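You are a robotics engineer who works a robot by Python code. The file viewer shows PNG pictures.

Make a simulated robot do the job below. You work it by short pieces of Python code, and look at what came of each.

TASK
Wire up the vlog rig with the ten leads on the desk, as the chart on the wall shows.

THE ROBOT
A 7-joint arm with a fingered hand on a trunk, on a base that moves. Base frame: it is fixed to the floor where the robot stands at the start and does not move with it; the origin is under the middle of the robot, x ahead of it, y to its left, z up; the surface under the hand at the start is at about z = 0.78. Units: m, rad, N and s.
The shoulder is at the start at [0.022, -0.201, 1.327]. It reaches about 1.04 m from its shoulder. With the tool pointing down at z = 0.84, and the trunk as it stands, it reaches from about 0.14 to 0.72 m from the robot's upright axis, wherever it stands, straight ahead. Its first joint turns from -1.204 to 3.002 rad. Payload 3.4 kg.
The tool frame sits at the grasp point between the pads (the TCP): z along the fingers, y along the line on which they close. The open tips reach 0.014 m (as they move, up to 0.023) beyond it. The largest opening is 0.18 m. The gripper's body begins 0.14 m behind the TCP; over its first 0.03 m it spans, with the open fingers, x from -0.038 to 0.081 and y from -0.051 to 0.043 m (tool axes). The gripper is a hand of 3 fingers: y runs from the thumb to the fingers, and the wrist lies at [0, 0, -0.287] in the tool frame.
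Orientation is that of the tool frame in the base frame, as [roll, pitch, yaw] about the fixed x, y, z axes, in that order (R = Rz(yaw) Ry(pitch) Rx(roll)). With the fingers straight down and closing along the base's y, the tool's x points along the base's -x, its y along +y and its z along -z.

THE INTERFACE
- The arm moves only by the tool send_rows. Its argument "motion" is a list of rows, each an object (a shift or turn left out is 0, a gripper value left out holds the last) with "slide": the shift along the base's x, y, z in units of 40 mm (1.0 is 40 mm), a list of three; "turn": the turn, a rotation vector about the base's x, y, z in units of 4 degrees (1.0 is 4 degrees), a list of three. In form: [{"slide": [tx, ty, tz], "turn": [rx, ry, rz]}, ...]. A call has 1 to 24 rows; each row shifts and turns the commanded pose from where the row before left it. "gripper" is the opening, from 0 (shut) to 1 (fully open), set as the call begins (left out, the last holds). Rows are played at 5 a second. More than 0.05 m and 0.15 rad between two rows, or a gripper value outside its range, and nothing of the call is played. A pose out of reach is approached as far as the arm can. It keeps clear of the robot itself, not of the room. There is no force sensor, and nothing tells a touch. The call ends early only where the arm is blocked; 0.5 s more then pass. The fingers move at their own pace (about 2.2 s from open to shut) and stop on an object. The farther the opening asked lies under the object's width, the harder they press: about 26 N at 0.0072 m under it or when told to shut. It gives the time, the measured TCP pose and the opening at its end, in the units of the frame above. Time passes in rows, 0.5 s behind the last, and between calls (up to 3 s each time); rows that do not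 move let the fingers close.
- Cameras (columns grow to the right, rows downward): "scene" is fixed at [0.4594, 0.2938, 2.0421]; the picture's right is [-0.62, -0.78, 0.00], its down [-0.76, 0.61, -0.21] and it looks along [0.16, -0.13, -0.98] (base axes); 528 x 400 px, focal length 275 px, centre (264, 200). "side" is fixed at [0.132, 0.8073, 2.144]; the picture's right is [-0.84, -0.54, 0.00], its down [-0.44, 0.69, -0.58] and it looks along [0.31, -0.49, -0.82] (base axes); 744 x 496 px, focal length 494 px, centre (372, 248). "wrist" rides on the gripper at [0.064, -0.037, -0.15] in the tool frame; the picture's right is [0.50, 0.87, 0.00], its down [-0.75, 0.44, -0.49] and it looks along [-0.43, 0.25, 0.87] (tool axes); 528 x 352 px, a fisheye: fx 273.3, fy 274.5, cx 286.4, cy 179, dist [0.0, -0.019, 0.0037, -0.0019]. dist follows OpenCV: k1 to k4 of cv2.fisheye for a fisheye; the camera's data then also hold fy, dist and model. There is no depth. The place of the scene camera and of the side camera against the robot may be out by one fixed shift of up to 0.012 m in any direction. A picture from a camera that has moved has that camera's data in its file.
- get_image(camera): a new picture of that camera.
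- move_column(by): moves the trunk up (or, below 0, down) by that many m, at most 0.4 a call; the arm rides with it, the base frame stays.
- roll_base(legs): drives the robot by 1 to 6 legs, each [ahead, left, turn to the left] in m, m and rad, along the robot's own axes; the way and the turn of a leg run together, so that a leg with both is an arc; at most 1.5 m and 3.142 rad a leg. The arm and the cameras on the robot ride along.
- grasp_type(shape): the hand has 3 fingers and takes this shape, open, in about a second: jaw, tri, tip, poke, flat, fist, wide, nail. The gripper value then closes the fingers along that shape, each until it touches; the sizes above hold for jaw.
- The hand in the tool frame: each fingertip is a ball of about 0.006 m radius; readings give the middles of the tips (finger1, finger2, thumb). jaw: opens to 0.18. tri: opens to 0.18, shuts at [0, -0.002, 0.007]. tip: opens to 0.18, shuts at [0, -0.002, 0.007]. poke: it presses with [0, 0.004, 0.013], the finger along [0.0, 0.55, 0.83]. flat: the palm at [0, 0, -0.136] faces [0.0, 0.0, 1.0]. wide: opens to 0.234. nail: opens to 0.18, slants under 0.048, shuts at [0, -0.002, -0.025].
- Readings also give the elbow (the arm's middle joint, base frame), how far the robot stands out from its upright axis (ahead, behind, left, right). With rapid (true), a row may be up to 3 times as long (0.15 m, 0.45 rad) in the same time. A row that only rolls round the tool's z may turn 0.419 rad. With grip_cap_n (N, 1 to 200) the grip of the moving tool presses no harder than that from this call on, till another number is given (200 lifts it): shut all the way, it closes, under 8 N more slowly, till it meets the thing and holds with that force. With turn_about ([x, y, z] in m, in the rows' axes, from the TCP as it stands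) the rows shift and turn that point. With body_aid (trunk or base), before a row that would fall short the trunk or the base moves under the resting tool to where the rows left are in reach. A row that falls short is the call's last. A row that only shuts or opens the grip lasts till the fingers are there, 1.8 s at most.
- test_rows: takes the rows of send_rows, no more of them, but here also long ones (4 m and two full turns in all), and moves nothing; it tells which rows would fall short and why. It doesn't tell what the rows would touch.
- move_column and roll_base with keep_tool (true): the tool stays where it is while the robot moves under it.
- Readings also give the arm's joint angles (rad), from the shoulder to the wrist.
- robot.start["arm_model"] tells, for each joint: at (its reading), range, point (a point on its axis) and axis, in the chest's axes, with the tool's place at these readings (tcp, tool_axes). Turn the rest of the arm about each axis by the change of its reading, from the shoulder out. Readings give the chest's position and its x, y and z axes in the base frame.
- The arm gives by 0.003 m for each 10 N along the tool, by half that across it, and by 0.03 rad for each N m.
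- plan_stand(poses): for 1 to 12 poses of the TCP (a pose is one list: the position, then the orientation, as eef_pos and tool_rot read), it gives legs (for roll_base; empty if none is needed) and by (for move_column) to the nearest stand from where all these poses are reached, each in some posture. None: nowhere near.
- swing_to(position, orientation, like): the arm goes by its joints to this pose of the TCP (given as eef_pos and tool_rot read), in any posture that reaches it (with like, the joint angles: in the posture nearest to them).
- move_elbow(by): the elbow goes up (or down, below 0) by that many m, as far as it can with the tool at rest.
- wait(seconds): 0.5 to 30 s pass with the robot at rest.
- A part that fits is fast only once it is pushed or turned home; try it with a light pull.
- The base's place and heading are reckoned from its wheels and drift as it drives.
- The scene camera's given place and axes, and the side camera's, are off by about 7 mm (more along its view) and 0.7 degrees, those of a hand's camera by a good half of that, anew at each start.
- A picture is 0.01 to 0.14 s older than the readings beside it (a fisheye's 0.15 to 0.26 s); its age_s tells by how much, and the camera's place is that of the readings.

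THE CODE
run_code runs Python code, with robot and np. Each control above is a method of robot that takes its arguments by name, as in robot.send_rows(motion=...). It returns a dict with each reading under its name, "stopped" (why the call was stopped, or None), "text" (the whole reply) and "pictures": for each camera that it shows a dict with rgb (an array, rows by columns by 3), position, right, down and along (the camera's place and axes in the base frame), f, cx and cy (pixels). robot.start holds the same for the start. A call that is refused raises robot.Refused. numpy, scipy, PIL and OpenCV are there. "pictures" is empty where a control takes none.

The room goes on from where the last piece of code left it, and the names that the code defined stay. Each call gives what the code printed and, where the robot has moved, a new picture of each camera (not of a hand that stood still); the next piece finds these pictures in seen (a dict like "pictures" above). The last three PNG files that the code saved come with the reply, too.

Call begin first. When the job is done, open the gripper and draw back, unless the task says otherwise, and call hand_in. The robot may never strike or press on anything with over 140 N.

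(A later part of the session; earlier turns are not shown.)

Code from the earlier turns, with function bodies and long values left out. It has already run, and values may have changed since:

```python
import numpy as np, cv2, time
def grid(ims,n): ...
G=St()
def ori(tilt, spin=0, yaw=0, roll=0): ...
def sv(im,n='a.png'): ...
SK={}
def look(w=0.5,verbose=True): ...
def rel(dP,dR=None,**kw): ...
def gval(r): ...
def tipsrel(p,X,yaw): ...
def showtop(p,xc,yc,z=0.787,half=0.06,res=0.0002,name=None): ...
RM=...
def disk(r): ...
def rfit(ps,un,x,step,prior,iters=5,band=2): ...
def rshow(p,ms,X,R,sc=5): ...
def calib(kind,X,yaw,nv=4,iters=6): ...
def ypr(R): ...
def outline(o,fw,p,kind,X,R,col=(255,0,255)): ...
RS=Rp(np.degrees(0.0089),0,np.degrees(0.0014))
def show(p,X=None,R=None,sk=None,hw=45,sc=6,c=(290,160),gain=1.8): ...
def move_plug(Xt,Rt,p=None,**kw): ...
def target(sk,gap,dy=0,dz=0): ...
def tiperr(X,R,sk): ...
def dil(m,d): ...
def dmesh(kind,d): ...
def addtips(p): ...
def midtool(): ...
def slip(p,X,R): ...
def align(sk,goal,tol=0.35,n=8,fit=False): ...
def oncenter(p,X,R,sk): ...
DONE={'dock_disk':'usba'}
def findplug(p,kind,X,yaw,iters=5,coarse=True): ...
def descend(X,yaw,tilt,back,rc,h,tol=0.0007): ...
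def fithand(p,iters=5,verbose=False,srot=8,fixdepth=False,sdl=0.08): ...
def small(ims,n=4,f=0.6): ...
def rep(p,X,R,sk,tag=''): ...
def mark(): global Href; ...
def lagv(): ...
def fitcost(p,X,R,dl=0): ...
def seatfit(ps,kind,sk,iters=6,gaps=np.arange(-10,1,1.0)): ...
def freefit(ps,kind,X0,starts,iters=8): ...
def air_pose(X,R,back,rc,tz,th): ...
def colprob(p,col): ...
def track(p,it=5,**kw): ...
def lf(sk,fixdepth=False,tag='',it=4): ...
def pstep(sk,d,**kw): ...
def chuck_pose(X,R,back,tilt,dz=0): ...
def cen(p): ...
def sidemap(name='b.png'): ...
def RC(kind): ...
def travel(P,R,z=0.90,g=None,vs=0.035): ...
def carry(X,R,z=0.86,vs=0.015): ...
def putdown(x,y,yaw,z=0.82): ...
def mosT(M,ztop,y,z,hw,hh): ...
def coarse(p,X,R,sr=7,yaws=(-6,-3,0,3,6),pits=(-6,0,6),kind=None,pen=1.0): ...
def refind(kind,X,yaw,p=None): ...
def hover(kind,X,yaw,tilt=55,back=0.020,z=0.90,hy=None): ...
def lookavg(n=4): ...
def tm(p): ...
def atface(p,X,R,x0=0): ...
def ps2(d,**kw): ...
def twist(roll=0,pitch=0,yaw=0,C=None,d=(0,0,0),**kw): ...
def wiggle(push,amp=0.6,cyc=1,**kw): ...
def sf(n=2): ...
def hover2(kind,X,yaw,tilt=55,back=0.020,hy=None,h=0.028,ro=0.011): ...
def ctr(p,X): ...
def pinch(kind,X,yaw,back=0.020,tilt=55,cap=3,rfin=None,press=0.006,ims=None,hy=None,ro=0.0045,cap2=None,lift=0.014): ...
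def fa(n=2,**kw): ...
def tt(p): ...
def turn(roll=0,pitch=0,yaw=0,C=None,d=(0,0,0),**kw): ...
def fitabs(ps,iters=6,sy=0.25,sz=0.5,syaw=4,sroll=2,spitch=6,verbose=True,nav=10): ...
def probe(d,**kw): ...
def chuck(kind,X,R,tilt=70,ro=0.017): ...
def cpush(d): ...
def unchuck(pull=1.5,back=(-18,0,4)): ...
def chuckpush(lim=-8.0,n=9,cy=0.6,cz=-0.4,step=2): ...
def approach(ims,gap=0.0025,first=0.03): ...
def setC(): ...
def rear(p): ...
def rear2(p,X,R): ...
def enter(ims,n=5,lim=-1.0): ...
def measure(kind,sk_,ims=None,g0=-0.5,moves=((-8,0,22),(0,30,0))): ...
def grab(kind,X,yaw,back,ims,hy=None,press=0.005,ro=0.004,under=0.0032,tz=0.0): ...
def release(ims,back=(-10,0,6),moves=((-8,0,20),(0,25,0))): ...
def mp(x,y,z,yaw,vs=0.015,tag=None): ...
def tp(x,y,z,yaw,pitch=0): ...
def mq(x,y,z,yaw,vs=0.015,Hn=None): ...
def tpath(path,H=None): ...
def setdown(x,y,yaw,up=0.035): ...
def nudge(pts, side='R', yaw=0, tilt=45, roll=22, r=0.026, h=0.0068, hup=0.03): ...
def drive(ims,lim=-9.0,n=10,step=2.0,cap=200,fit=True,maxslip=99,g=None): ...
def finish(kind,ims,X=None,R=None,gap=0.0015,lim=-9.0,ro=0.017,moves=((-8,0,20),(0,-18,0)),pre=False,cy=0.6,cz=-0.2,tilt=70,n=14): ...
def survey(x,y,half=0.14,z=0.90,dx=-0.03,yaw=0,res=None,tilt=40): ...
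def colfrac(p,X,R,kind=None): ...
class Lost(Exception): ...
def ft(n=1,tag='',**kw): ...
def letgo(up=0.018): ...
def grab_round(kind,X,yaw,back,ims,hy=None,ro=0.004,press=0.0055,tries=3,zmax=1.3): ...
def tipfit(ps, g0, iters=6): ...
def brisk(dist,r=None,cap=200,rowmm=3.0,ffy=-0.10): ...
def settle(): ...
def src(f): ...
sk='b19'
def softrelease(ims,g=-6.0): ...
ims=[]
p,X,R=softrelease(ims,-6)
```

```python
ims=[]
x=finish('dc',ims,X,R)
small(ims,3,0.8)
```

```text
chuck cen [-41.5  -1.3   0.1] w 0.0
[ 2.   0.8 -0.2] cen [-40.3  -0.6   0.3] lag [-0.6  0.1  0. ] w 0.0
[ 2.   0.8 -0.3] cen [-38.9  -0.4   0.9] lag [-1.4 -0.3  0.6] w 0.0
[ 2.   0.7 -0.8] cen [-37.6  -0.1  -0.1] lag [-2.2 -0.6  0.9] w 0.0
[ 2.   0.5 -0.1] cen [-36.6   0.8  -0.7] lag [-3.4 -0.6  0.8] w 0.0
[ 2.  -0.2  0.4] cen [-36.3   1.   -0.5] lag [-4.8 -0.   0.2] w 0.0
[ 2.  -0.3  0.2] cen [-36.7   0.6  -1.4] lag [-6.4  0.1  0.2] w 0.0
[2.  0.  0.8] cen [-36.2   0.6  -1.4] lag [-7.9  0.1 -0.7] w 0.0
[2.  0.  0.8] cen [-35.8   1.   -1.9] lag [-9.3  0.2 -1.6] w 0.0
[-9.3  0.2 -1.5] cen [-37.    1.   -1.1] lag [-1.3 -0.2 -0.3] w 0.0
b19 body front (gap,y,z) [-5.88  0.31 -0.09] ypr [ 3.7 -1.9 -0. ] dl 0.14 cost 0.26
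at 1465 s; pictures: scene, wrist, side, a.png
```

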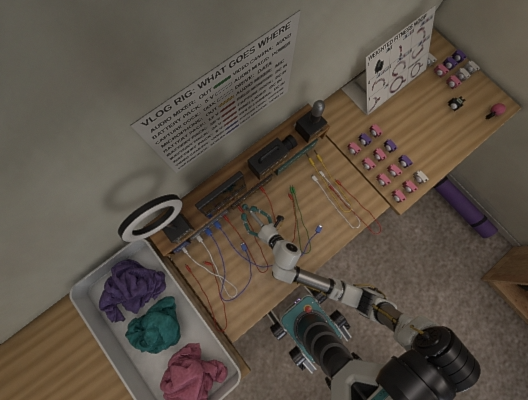

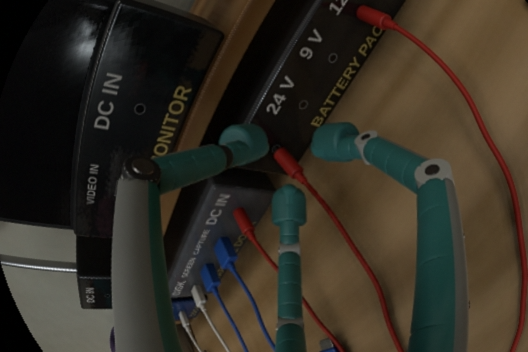

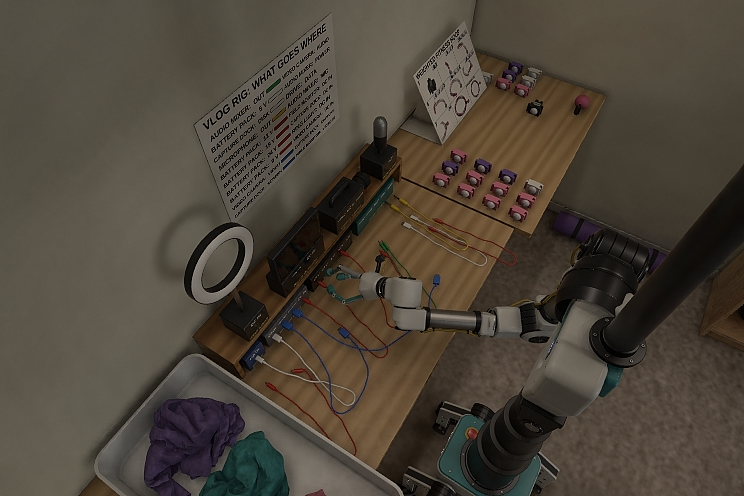

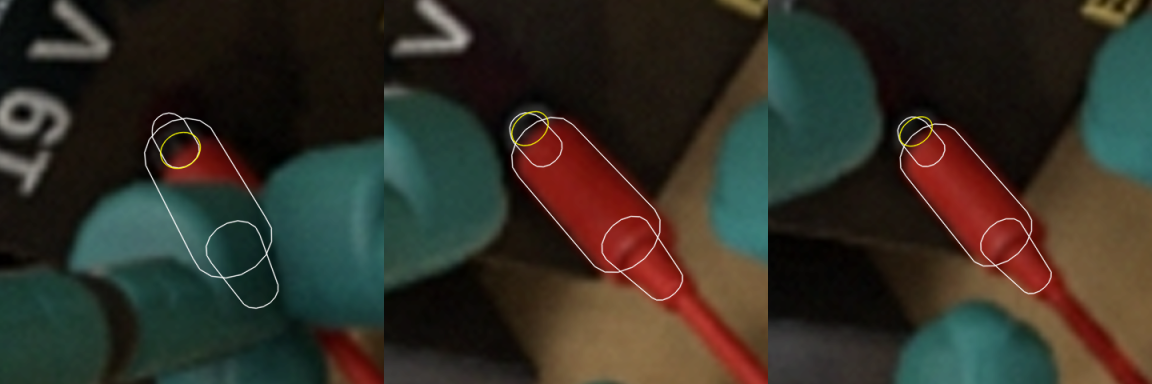

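```python
DONE.pop('b19',None)
ims=[]
ps=[look(0.5,False)]
for d in ((0,-25,-8),(0,40,0)):
    rel(RS@np.array(d)*1e-3,vs=0.015); ps.append(look(0.5,False))
x,(m_,X,R)=seatfit(ps,'dc',sk,10,gaps=[-7,-6,-5])
for q in ps: ims.append(show(q,X,R,sk,c=ctr(q,X-RS[:,0]*0.012),hw=36,sc=7,gain=2.5))
sv(grid(ims,3))
print(SK['b19'],SK['b24'],SK['b9'],SK['b12'],SK['b5'])
```

```text
b19 body front (gap,y,z) [-6.62 -0.02 -0.12] ypr [-0.8  8.1  0. ] dl 0.05 cost 0.14
[0.712  0.2159 0.8161] [0.7124 0.172  0.8161] [0.7128 0.1279 0.8161] [0.7132 0.0839 0.8159] [0.7136 0.0398 0.8159]
at 1468 s; pictures: scene, wrist, side, a.png
```

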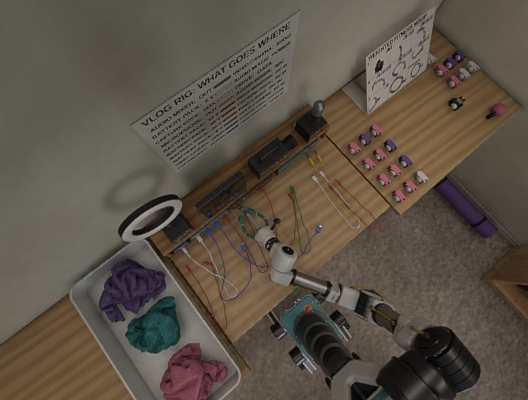

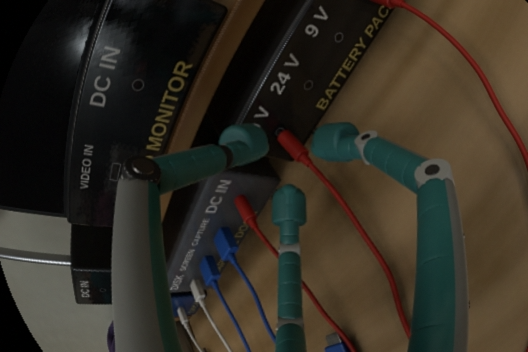

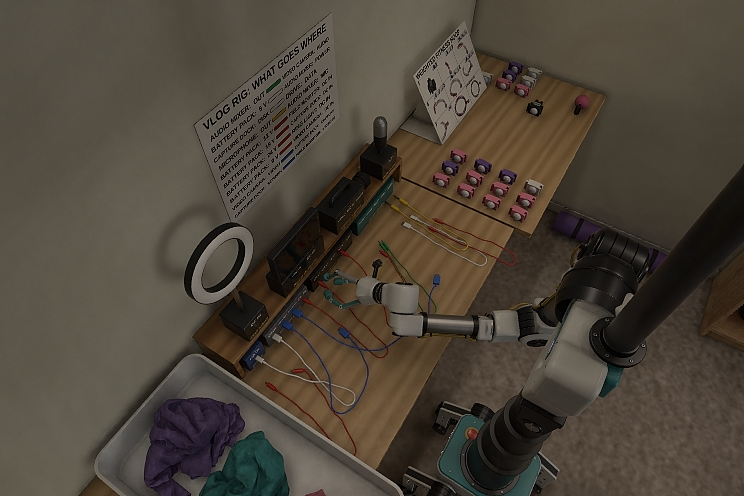

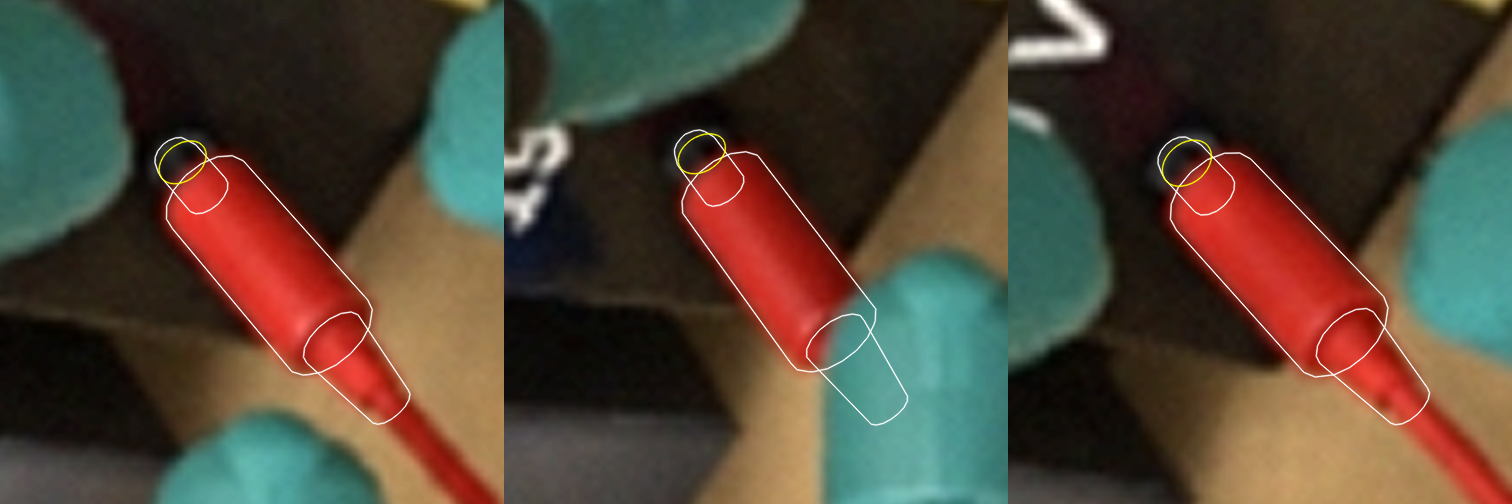

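```python
ims=[]
Lb=RM['dc']['Lb']*1e-3
Xc=X-R[:,0]*(Lb+0.0075)+RS[:,0]*(Lb+0.0075)
print(np.round((Xc-SK[sk])@RS*1e3,1))
P,Rt=chuck_pose(Xc,RS,Lb+0.0075,70,0.0); p=G.p
rel(P+[-0.006,0,0.018]-p['Pt'],Rt@p['Rt'].T,vs=0.012,vr=0.06,gripper=gval(0.019),grip_cap_n=200); look(0.5,False)
p=chuck('dc',Xc+[0,0,0.001],RS,70,ro=0.017)
def sf(p,g):
    x,(m_,X,R)=seatfit([p],G.kind,sk,6,gaps=[g]); ims.append(show(p,X,R,sk,c=(280,150),hw=40,gain=2.5)); return x
x=sf(p,-6.5)
for k in range(2):
    c=cen(G.p); p=cpush([1.0,(0.6-c[1])*0.8,(1.2-c[2])*0.8])
x=sf(p,-6.5); print(tt(p))
sv(grid(ims,2))
```

```text
[-6.3  0.4 -4.8]
chuck cen [-39.5   1.9  -3.7] w 0.0001
b19 body front (gap,y,z) [-7.29 -0.22  0.05] ypr [-2.1  8.3 -0. ] dl 0.1 cost 0.21
[ 1.  -1.1  3.9] cen [-39.8   0.9   0.8] lag [-0.9 -0.4  0.7] w 0.0003
[ 1.  -0.2  0.3] cen [-39.9   0.8   0.6] lag [-1.7 -0.2  0.3] w 0.0003
b19 body front (gap,y,z) [-5.99 -0.08  0.08] ypr [-4.3  2.7 -0. ] dl 0.25 cost 0.18
[[6.2, 3.4, 8.0], [-7.9, 4.1, 7.1], [-0.8, -5.2, 6.5]]
at 1480 s; pictures: scene, wrist, side, a.png
```

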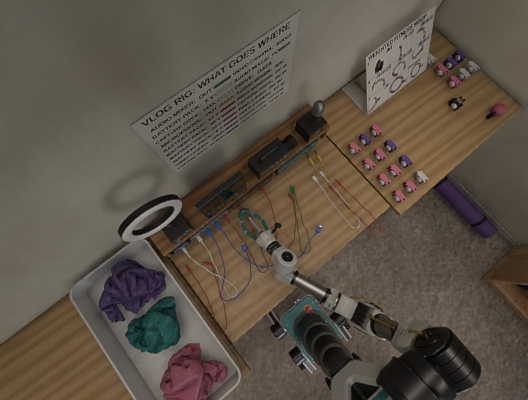

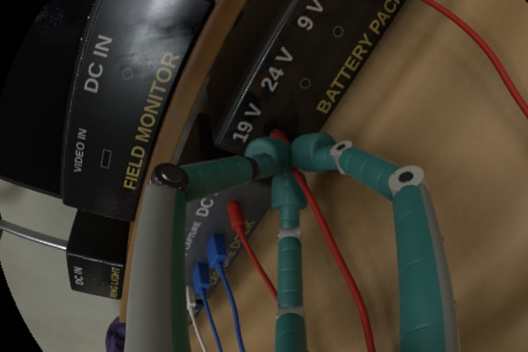

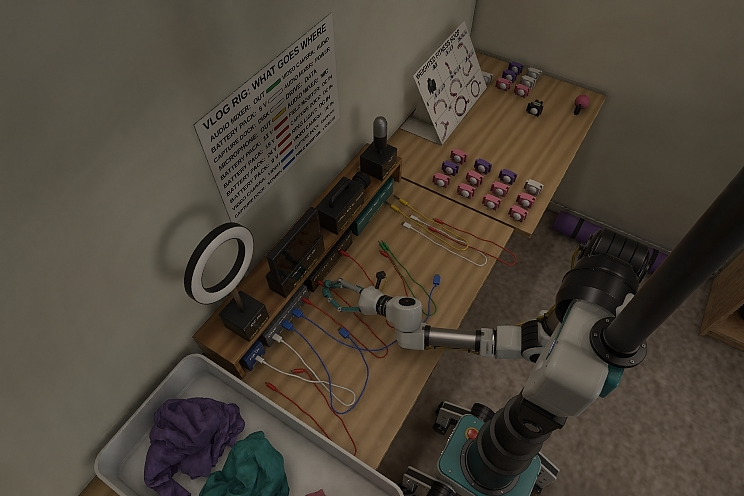

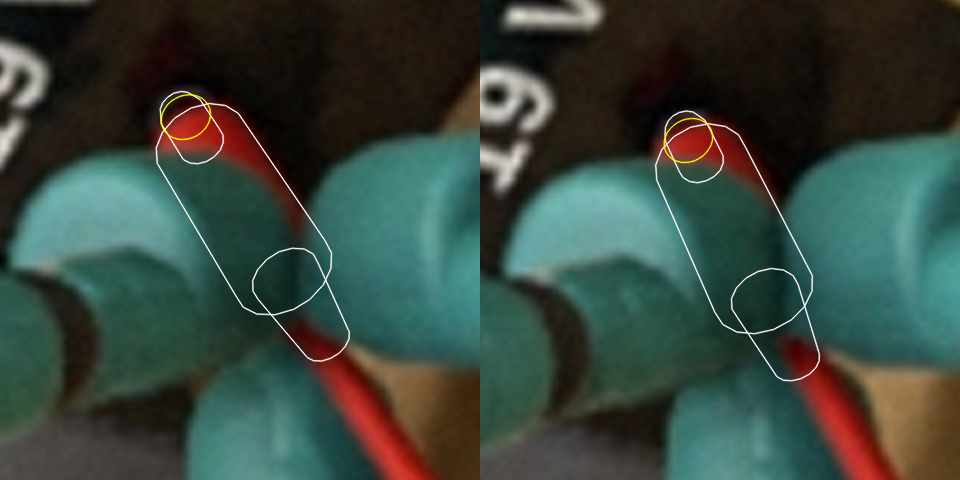

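```python
ims=[]
p=chuckpush(-9.3,n=12,cy=0.5,cz=0.9,step=1.6)
x=sf(p,-1.0); print(tt(p))
sv(grid(ims,1))
```

```text
[ 1.6 -0.2  0.2] cen [-39.2   0.8  -0.4] lag [-2.7 -0.2 -0.4] w 0.0003
[ 1.6 -0.2  0.8] cen [-38.4   1.   -0.9] lag [-3.5  0.4 -1. ] w 0.0004
[ 1.6 -0.3  0.8] cen [-38.    0.8  -0.2] lag [-4.4  0.8 -1.5] w 0.0005
[ 1.6 -0.2  0.8] cen [-37.3   0.5   0.7] lag [-5.2  0.7 -1.4] w 0.0005
[ 1.6 -0.   0.1] cen [-34.    0.2   1. ] lag [-3.5  0.5 -1.2] w 0.0005
[ 1.6  0.2 -0.1] cen [-33.5   0.3   1.3] lag [-4.6  0.3 -0.8] w 0.0005
[ 1.6  0.2 -0.3] cen [-33.3  -0.3   1.7] lag [-5.7 -0.5 -0.1] w 0.0007
[ 1.6  0.6 -0.5] cen [-33.4  -0.4   1.6] lag [-7.1 -1.1  0.5] w 0.001
[ 1.6  0.6 -0.5] cen [-32.7  -0.3   2.6] lag [-7.6 -1.5  1.7] w 0.0016
[ 1.6  0.5 -0.8] cen [-32.7   0.3   1.9] lag [-9.3 -1.5  1.9] w 0.0016
[ 1.6  0.2 -0.7] cen [-32.7   0.4   1.5] lag [-10.8  -1.5   2.2] w 0.0017
b19 body front (gap,y,z) [-0.55  0.07  0.12] ypr [ 1.6  3.3 -0. ] dl 0.15 cost 0.13
[[6.1, 1.0, 6.5], [-7.3, 6.9, 7.2], [-0.0, -1.7, 5.0]]
at 1492 s; pictures: scene, wrist, side, a.png
```

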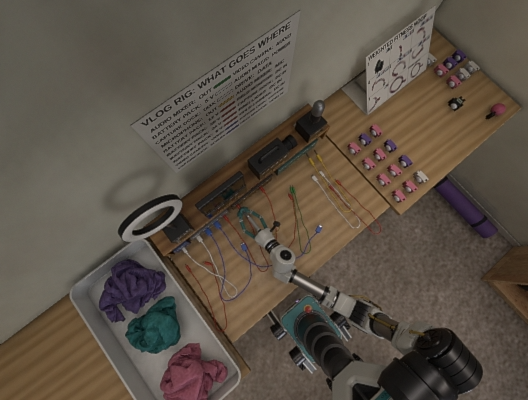

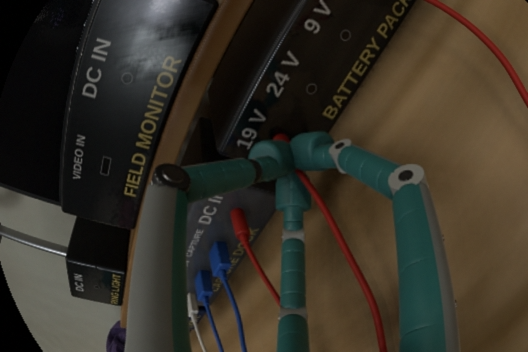

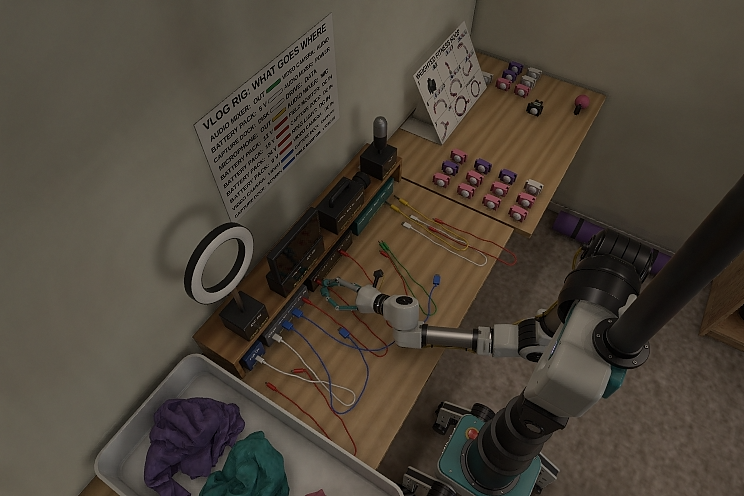

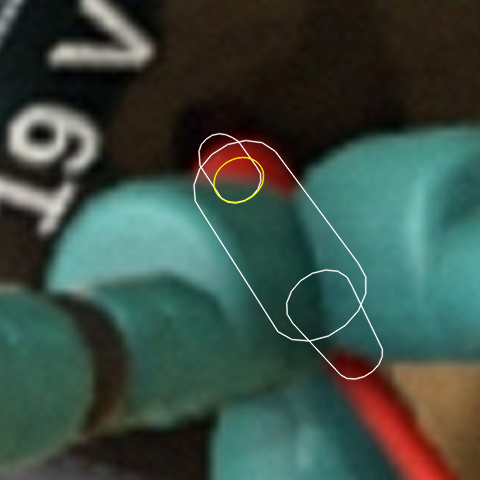

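```python
ims=[]
unchuck(pull=0,back=(-8,0,8)); x=measure('dc',sk,ims,moves=((-8,0,20),(0,-18,0))); DONE[sk]='dc'
small(ims,2,0.8)
o=survey(0.54,0.30,half=0.12); sv(o,'b.png')
```

```text
[-10.8  -1.4   1.9] cen [-33.    1.1   2.3] lag [-1.5  0.4  0.2] w 0.0002
b19 body front (gap,y,z) [-0.4   0.54 -0.18] ypr [-0.2  0.4  0. ] dl 0.24 cost 0.13
nlm 12 elbow [0.0527, 0.1568, 0.9452]
at 1504 s; pictures: scene, wrist, side, a.png, b.png
```

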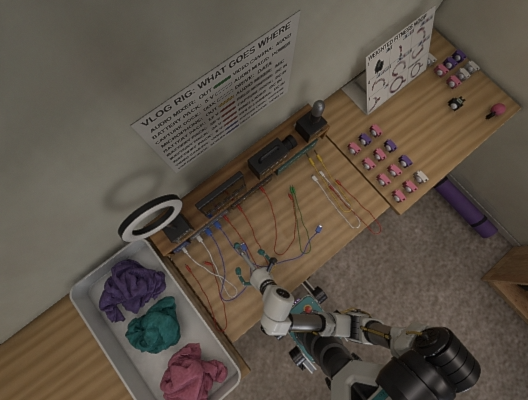

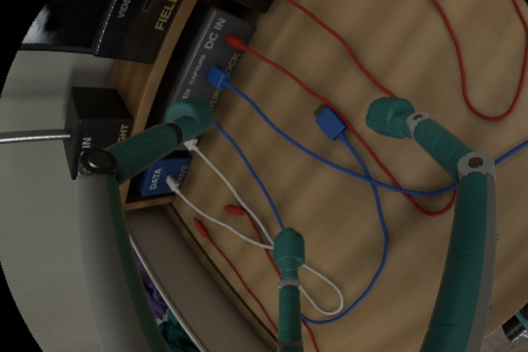

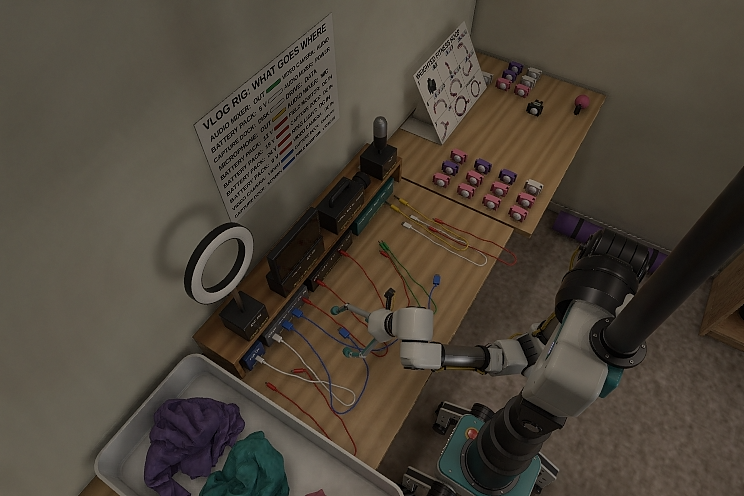

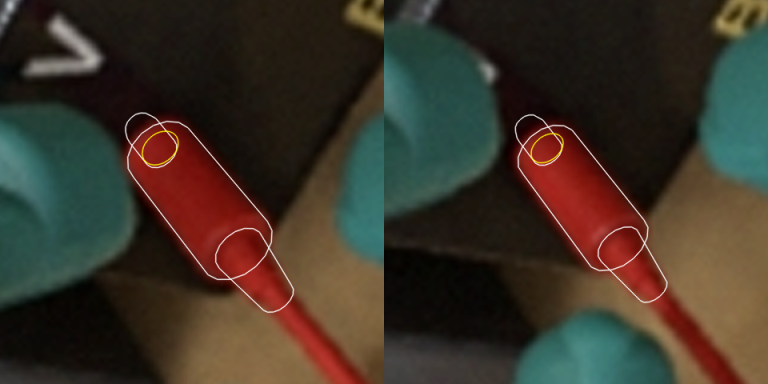

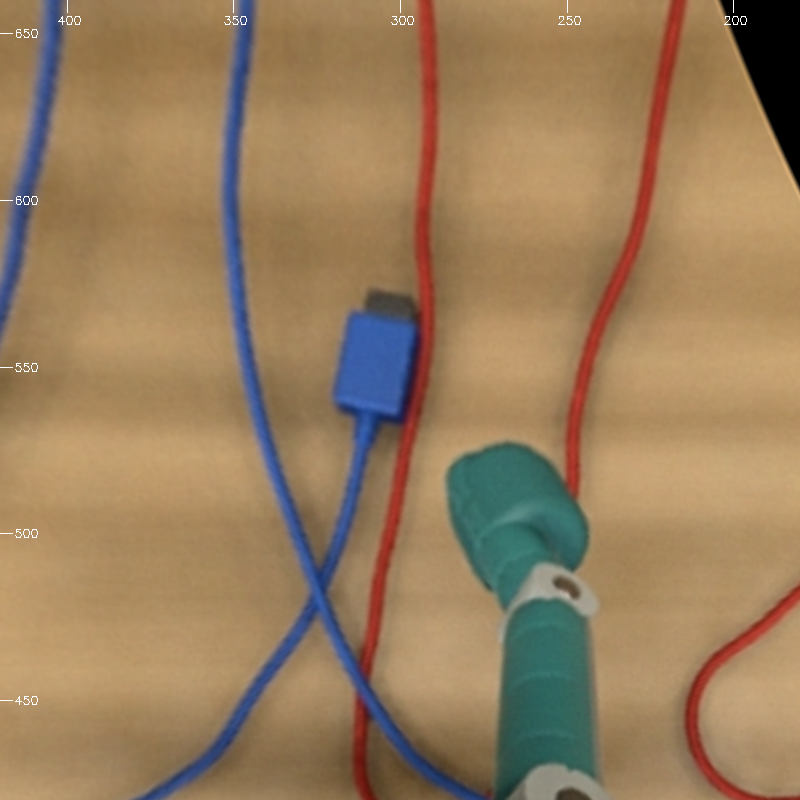

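```python
travel([0.57,0.33,0.85],ori(45,90,0,22),z=0.88,g=gval(0.026)); look(0.5,False)
p=nudge([(0.594,0.307),(0.588,0.275),(0.545,0.268),(0.52,0.272)],side='R',h=0.0072)
o=survey(0.54,0.30,half=0.10,z=0.87); sv(o,'b.png')
```

```text
tip over [593.3 307.1 802.9] other [594.5 350.5 819. ]
down [593.9 308.6 788.7]
at [587.8 275.1 788.8]
at [546.3 270.1 789.8]
at [519.4 270.8 789.4]
nlm 14 elbow [0.0403, 0.1558, 0.9454]
at 1526 s; pictures: scene, wrist, side, b.png
```

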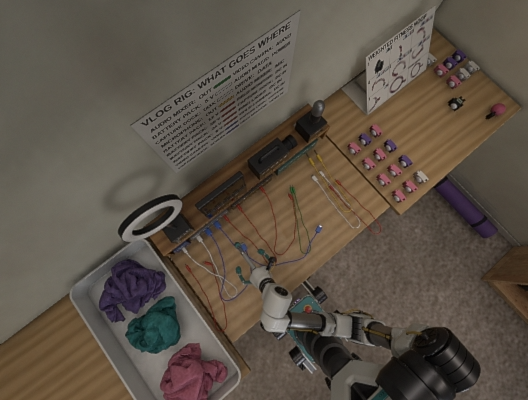

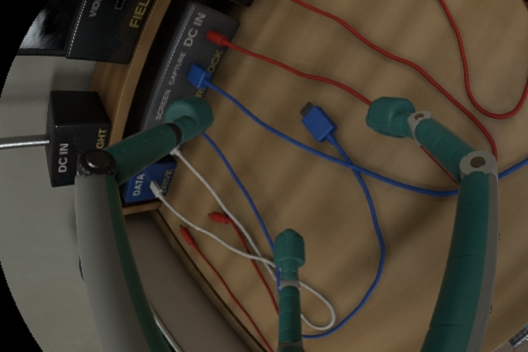

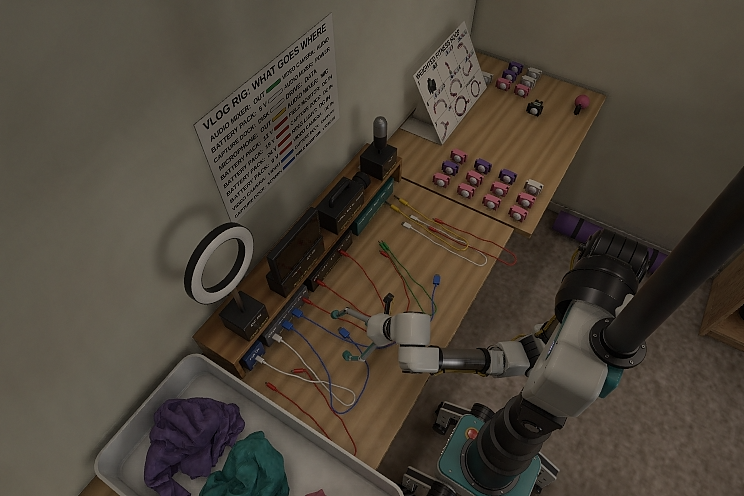

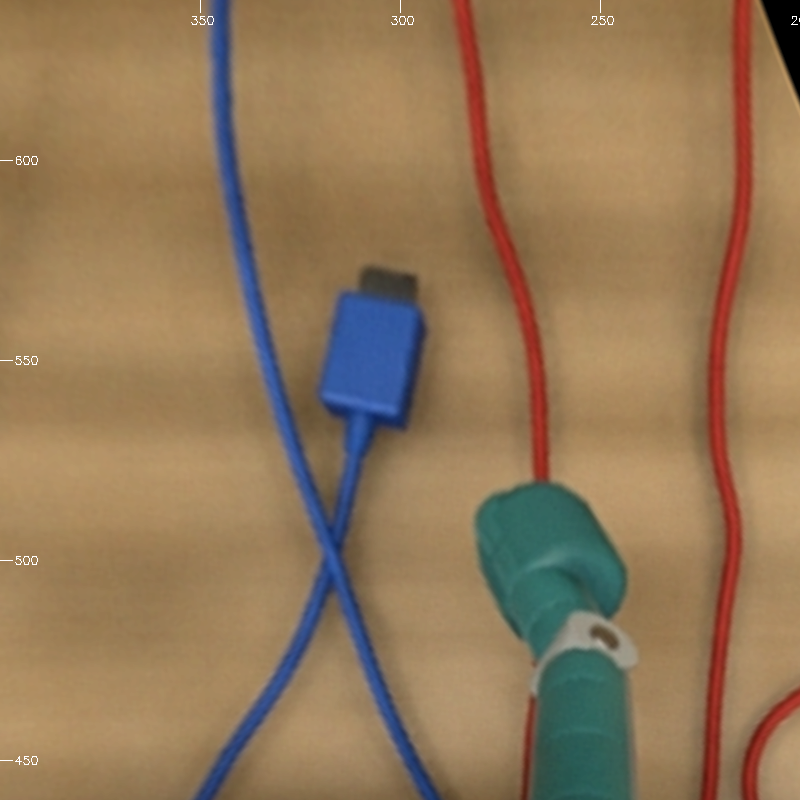

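```python
p=nudge([(0.588,0.324),(0.578,0.345),(0.535,0.346)],side='L',h=0.0072)
X,yaw=hover2('hdmi',[0.566,0.305],-8,back=0.023); p=G.p
showtop(p,0.55,0.305,half=0.06,name='b.png')
```

```text
tip over [588.7 323.5 803.8] other [588.1 281.2 820. ]
down [587.2 324.7 789.3]
at [579.3 344.2 788.3]
at [535.3 344.6 788.4]
found [562.7 303.9 787.1] -12.0 cost 0.18 nlm 20
at 1543 s; pictures: scene, wrist, side, b.png
```

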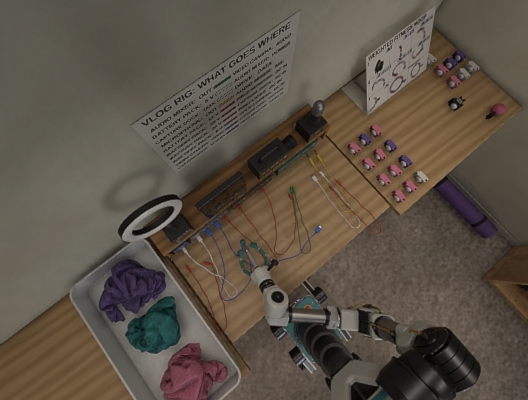

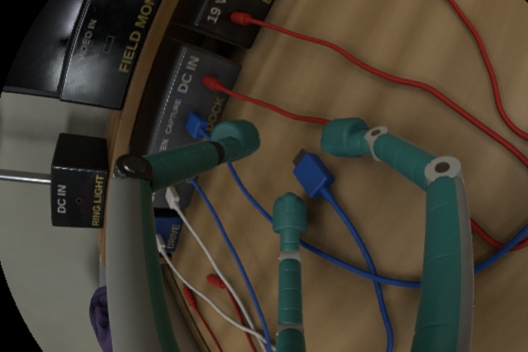

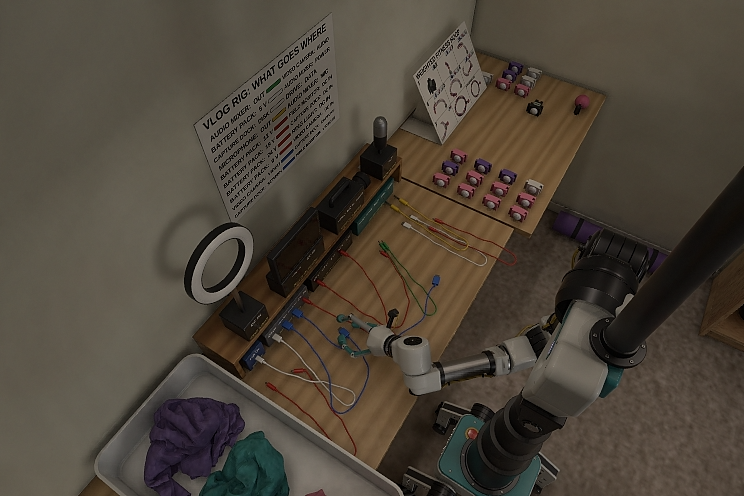

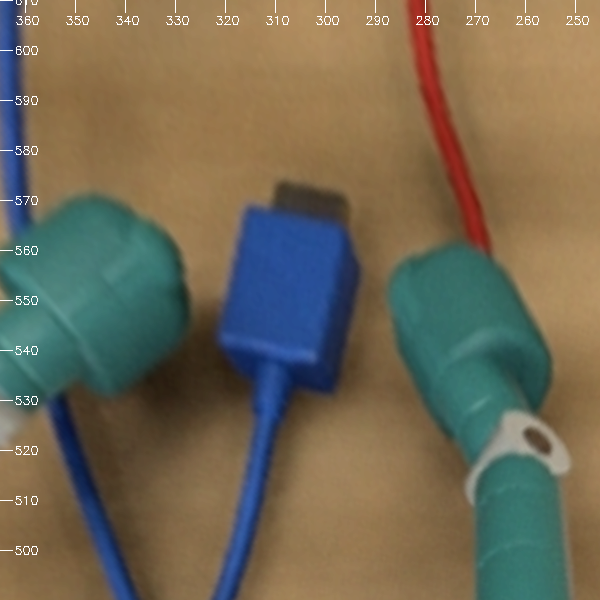

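```python
ims=[]; sk='mon_vid'; rc=RC('hdmi')
Xh,Rh=pinch('hdmi',X,yaw,back=0.023,rfin=rc-0.0012,cap=3,press=0.005,lift=0.005,ims=ims)
rel([0,0,0],gripper=gval(rc-0.0032),grip_cap_n=200,hold=3); rel([0,0,0],grip_cap_n=3,hold=1)
G.ft=[[],[],[]]; G.tz=0.0; G.ty=0.7
p=look(0.5,False); X,R=track(p,5); rep(p,X,R,sk,'tight'); print(tipsrel(p,X,ypr(R)[0]),G.r['width']); ims.append(show(p,X,R))
S=SK[sk]; print(tpath([(0.58,0.30,0.85,-5),(0.63,0.285,0.92,0),(S[0]-0.03,S[1],S[2],0),(S[0]+0.005,S[1],S[2],0)]))
small(ims,4,0.7)
```

```text
down [[-24.1, -19.1, 1.4], [-24.6, 18.7, 2.7], [-5.6, -0.2, 28.9]]
shut 0.0232 [[-24.3, -15.2, 0.8], [-23.2, 15.3, 0.2], [-13.9, 0.4, 17.3]] [ 1.41 -0.03 -0.  ] -0.6 lag [ 0.3 -0.1 -0.1]
lifted h=7.1 tip [-138.99  220.82  -27.94] ypr [-10.8  -2.3  -0.5] mid [-23.7   0.6   0.5] dl 0.03 cost 0.21 nlm 18 t 1555
tight tip [-146.9    21.23 -141.03] ypr [-11.2  -3.2   0.1] mid [-22.6   0.4  -0.5] dl 0.05 cost 0.17 nlm 17 t 1558
[[-23.0, -14.4, -0.0], [-22.2, 15.3, 1.5], [-10.6, 0.6, 19.0]] 0.018
every row is in reach
at 1559 s; pictures: scene, wrist, side, a.png
```

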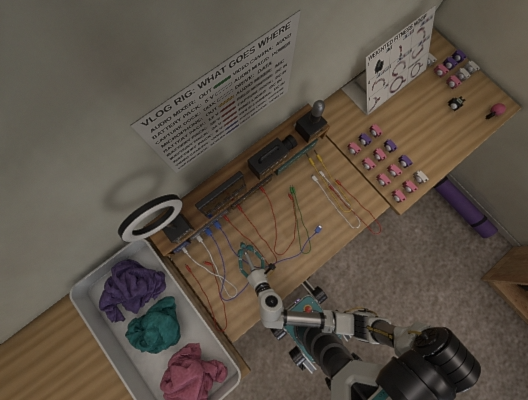

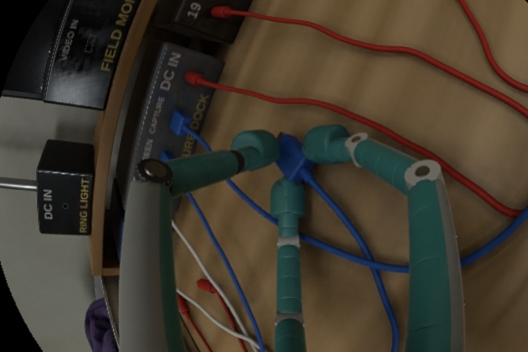

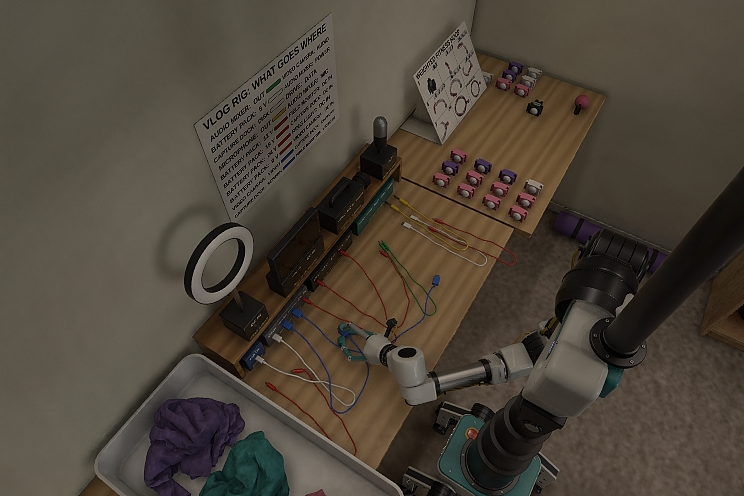

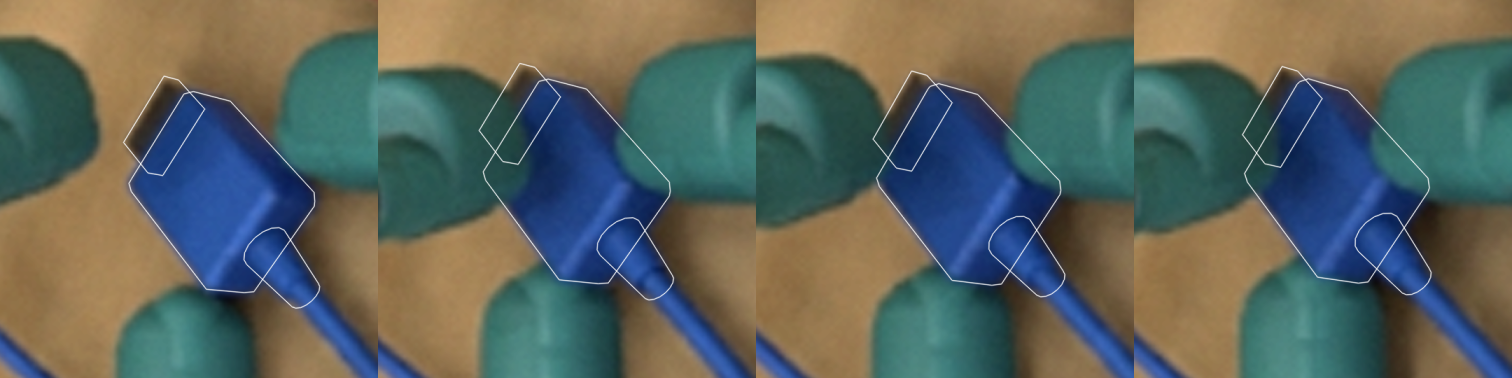

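```python
ims=[]
for q in [(0.60,0.298,0.815,-8),(0.635,0.292,0.86,-4),(0.655,0.286,0.91,0),(0.675,0.283,0.931,0.5)]:
    p,X,R=mp(*q,vs=0.01); ims.append(show(p,X,R))
print(tipsrel(p,X,ypr(R)[0]),G.r['width'],p['sd'])
small(ims,4,0.7)
```

```text
at [601. 297. 815.] [-8.1  0.1  0.3] mid [-22.8   0.8  -0.6] c 0.19 n 19
at [633. 292. 859.] [-5.1  1.9  0.6] mid [-22.7   0.8  -0.5] c 0.19 n 19
at [655. 286. 911.] [ 0.6  1.  -0.7] mid [-22.8   0.9  -0.3] c 0.23 n 26
at [676. 282. 932.] [0.2 1.4 0.9] mid [-23.4   0.5   0.2] c 0.23 n 24
[[-23.5, -13.2, 0.1], [-24.1, 14.3, 0.6], [-11.5, 0.3, 18.0]] 0.0175 [0.0866 0.0453 0.0551]
at 1567 s; pictures: scene, wrist, side, a.png
```

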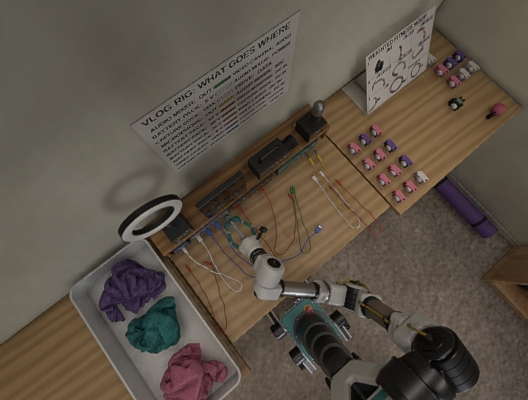

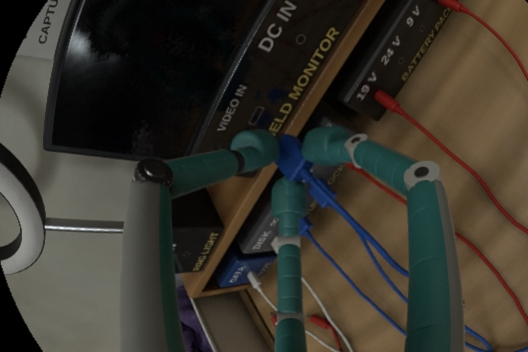

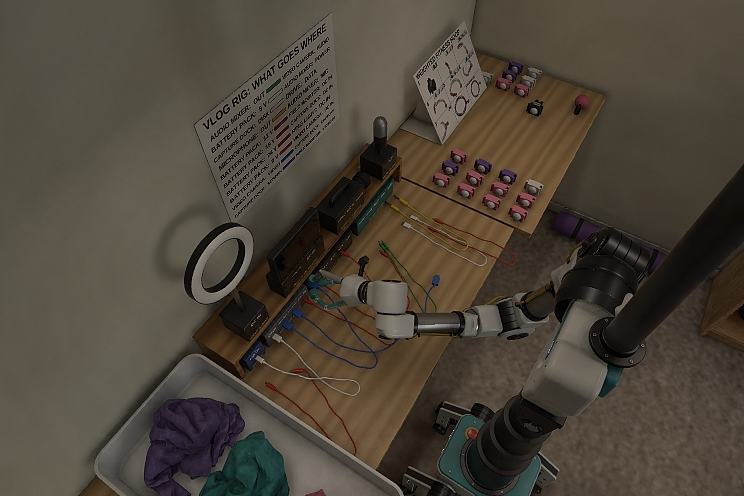

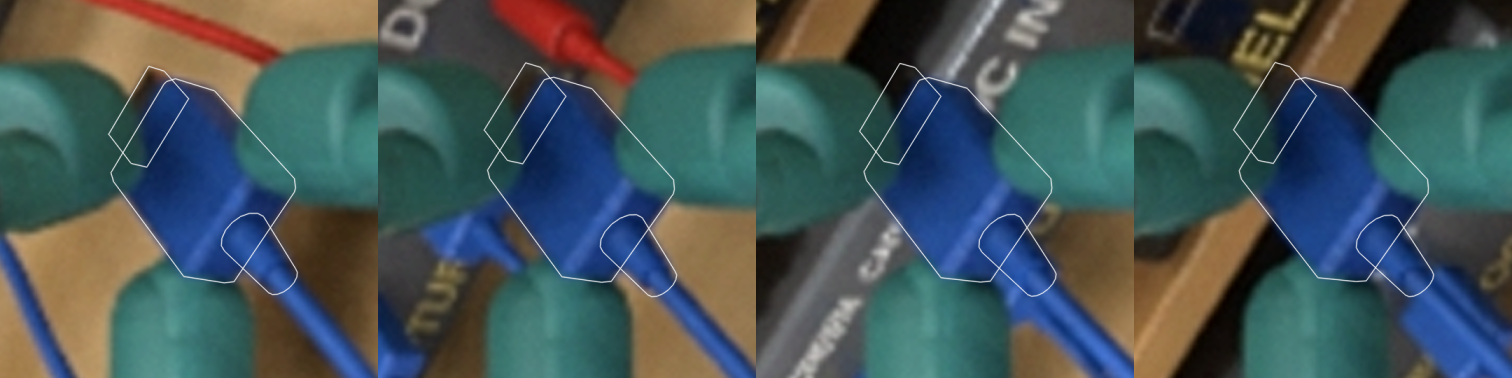

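```python
ims=[]
ims.append(show(G.p,X,R,sk,c=ctr(G.p,SK[sk]),hw=22,sc=12,gain=3.5))
p,X,R=approach(ims,first=0.018); print(tipsrel(p,X,ypr(R)[0]), G.r['width'])
sv(grid([cv2.resize(i,(540,540)) for i in ims],2))
```

```text
far tip [-17.05   0.83  -0.78] ypr [-0.  -1.2  0.2] mid [-23.    0.6  -0. ] oc [-18.    0.4   0.2   1.4] lag [18.3  1.4 -0.3] c 0.21 n 23 t 1569
8 tip [-8.83  0.02 -1.67] ypr [-0.5 -0.7 -0.6] mid [-23.2   0.7   0. ] oc [-10.2  -0.6  -0.3   2.1] lag [ 8.1 -0.5 -1.2] c 0.18 n 23 t 1570
3 tip [-3.49 -0.42  1.21] ypr [-0.5  1.3 -0.9] mid [-22.9   0.7  -0.2] oc [-2.3  0.1  0.1 -1.7] lag [ 8.  -0.5 -0.9] c 0.18 n 23 t 1572
al tip [-3.43 -0.29 -1.11] ypr [ 0.3 -0.2  0.2] mid [-22.8   0.7   0. ] oc [-4.3 -0.7 -0.3  1.2] lag [ 8.2 -1.1 -1.4] c 0.15 n 25 t 1574
al tip [-2.59 -0.04  0.06] ypr [ 0.1  0.5 -0.1] mid [-22.9   0.8   0. ] oc [-2.5 -0.  -0.  -0.1] lag [ 9.  -0.9 -1.4] c 0.15 n 24 t 1575
[[-24.0, -12.8, 0.1], [-23.4, 15.0, -0.3], [-10.7, 1.0, 18.2]] 0.0175
at 1575 s; pictures: scene, wrist, side, a.png
```

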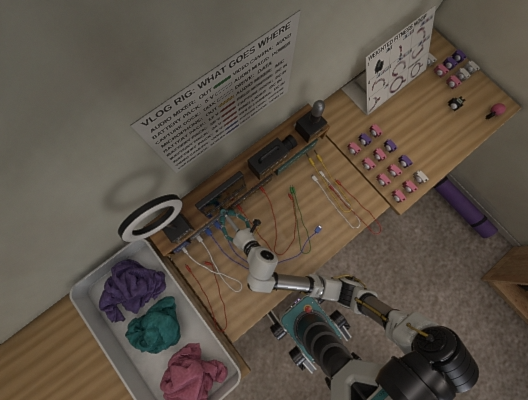

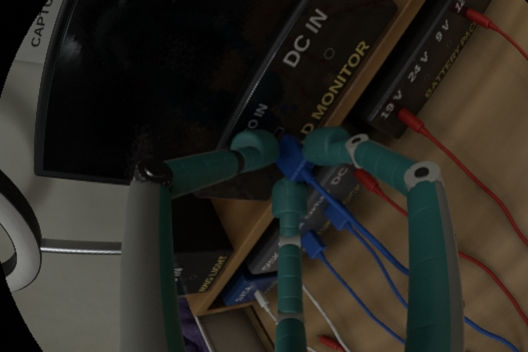

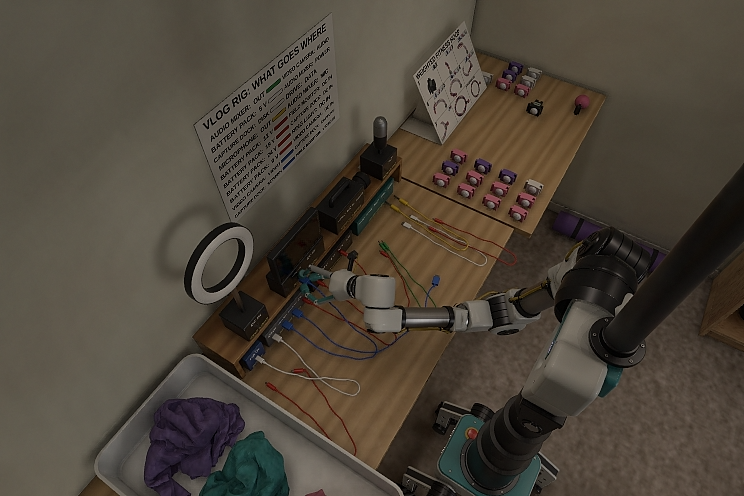

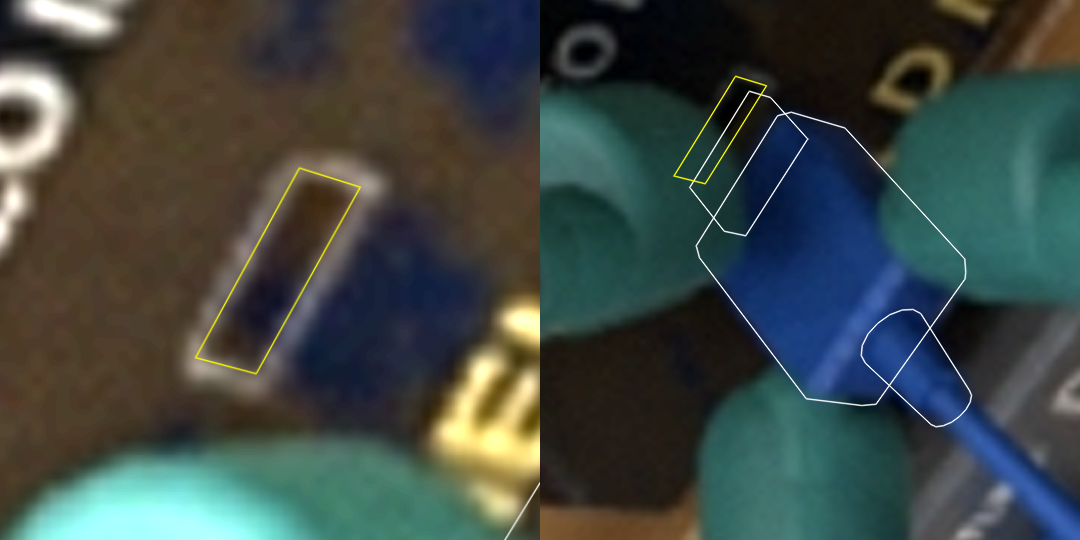

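```python
ims=[]
p,X,R=enter(ims)
sv(grid(ims,1))
```

```text
in tip [-1.09 -0.25  0.89] ypr [0.3 0.9 0.2] mid [-23.    0.7   0.1] oc [-0.2  0.1  0.1 -1.2] lag [-0.9 -0.4  0.7] c 0.14 n 23 t 1576
      rear [-32.9  -0.5   0.5] [-31.9  -0.   -0.4]
in tip [-0.31 -0.36  1.23] ypr [-0.1  3.2  0.1] mid [-22.8   0.7  -0.1] oc [ 0.9  0.2  0.1 -1.7] lag [-1.1 -0.7 -0.1] c 0.16 n 24 t 1578
      rear [-31.9  -0.4  -0.6] [-30.7   0.2  -1.7]
at 1577 s; pictures: scene, wrist, side, a.png
```

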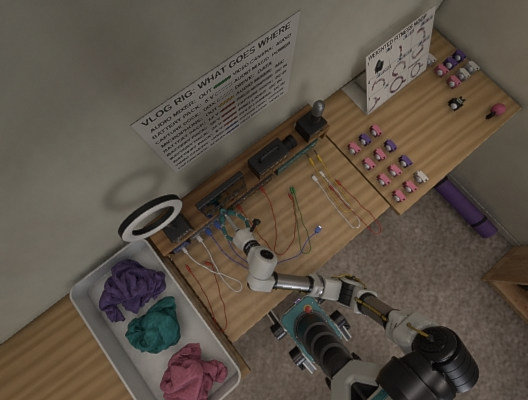

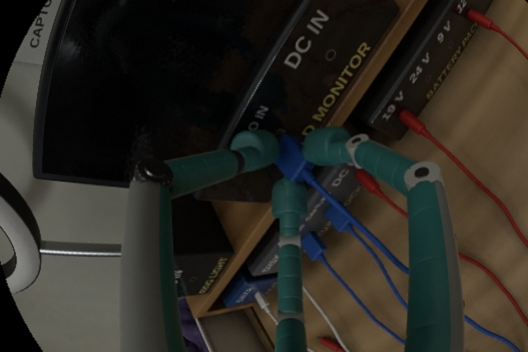

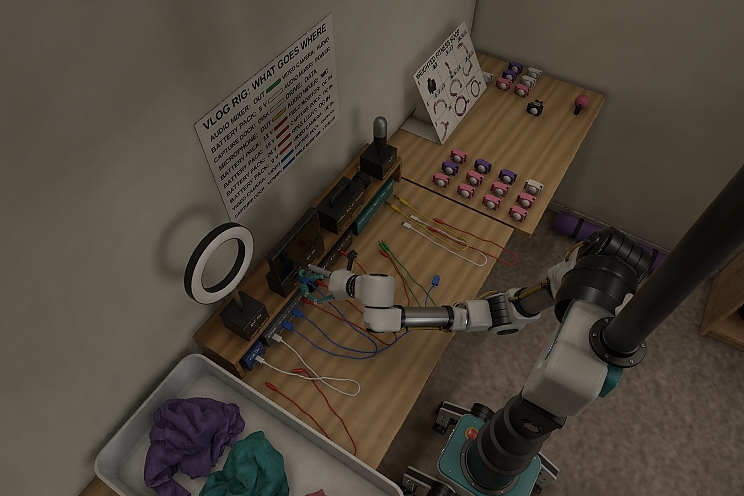

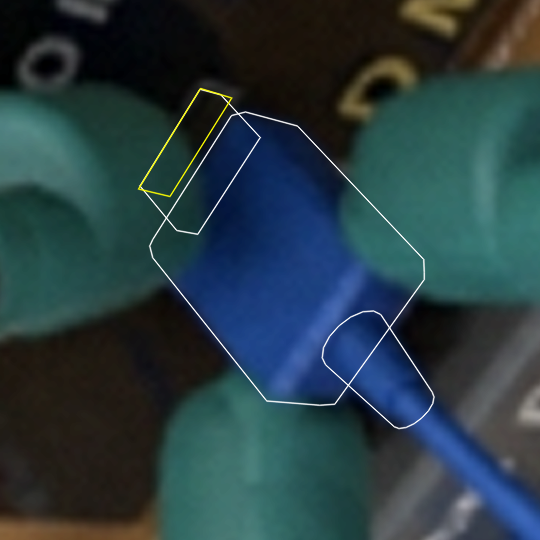

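```python
def enter2(ims,n=3,lim=-2.2,step=1.0):
    p=G.p
    for k in range(n):
        r=rear(p); rel(RS@np.array([step,-r[1]*0.6,-r[2]*0.6])*1e-3,vs=0.0015); p,X,R=ft(1,'in'); r=rear(p); print('      rear',np.round(r,1),'depth %.1f'%(r[0]+G.back*1e3+RM[G.kind]['Lt']),np.round(rear2(p,X,R),1))
        if lagv()[0]<lim: break
    ims.append(show(p,X,R,sk)); return p,X,R
ims=[]
p,X,R=enter2(ims)
sv(grid(ims,1))
```

```text
in tip [ 0.05 -0.75  1.72] ypr [-0.1  2.2 -0.1] mid [-22.7   0.8  -0.2] oc [ 1.8  0.1  0.  -2.6] lag [-1.5 -1.1  0.5] c 0.16 n 24 t 1579
      rear [-31.3  -0.7   0.4] depth 0.4 [-29.8   0.1  -1.2]
in tip [ 0.81 -0.43  0.97] ypr [-0.1  1.9 -0.2] mid [-22.5   0.7   0.1] oc [ 1.8  0.   0.  -1.5] lag [-1.6 -1.3  0.4] c 0.15 n 23 t 1580
      rear [-30.4  -0.4   0.1] depth 1.3 [-29.8   0.1  -1.1]
in tip [ 1.04 -0.46  1.05] ypr [-0.4  0.9  0.3] mid [-22.4   0.8   0.1] oc [ 2.1  0.   0.  -1.6] lag [-2.2 -1.3  1.1] c 0.17 n 22 t 1581
      rear [-30.   -0.2   0.7] depth 1.6 [-29.5   0.2  -0.5]
at 1581 s; pictures: scene, wrist, side, a.png
```

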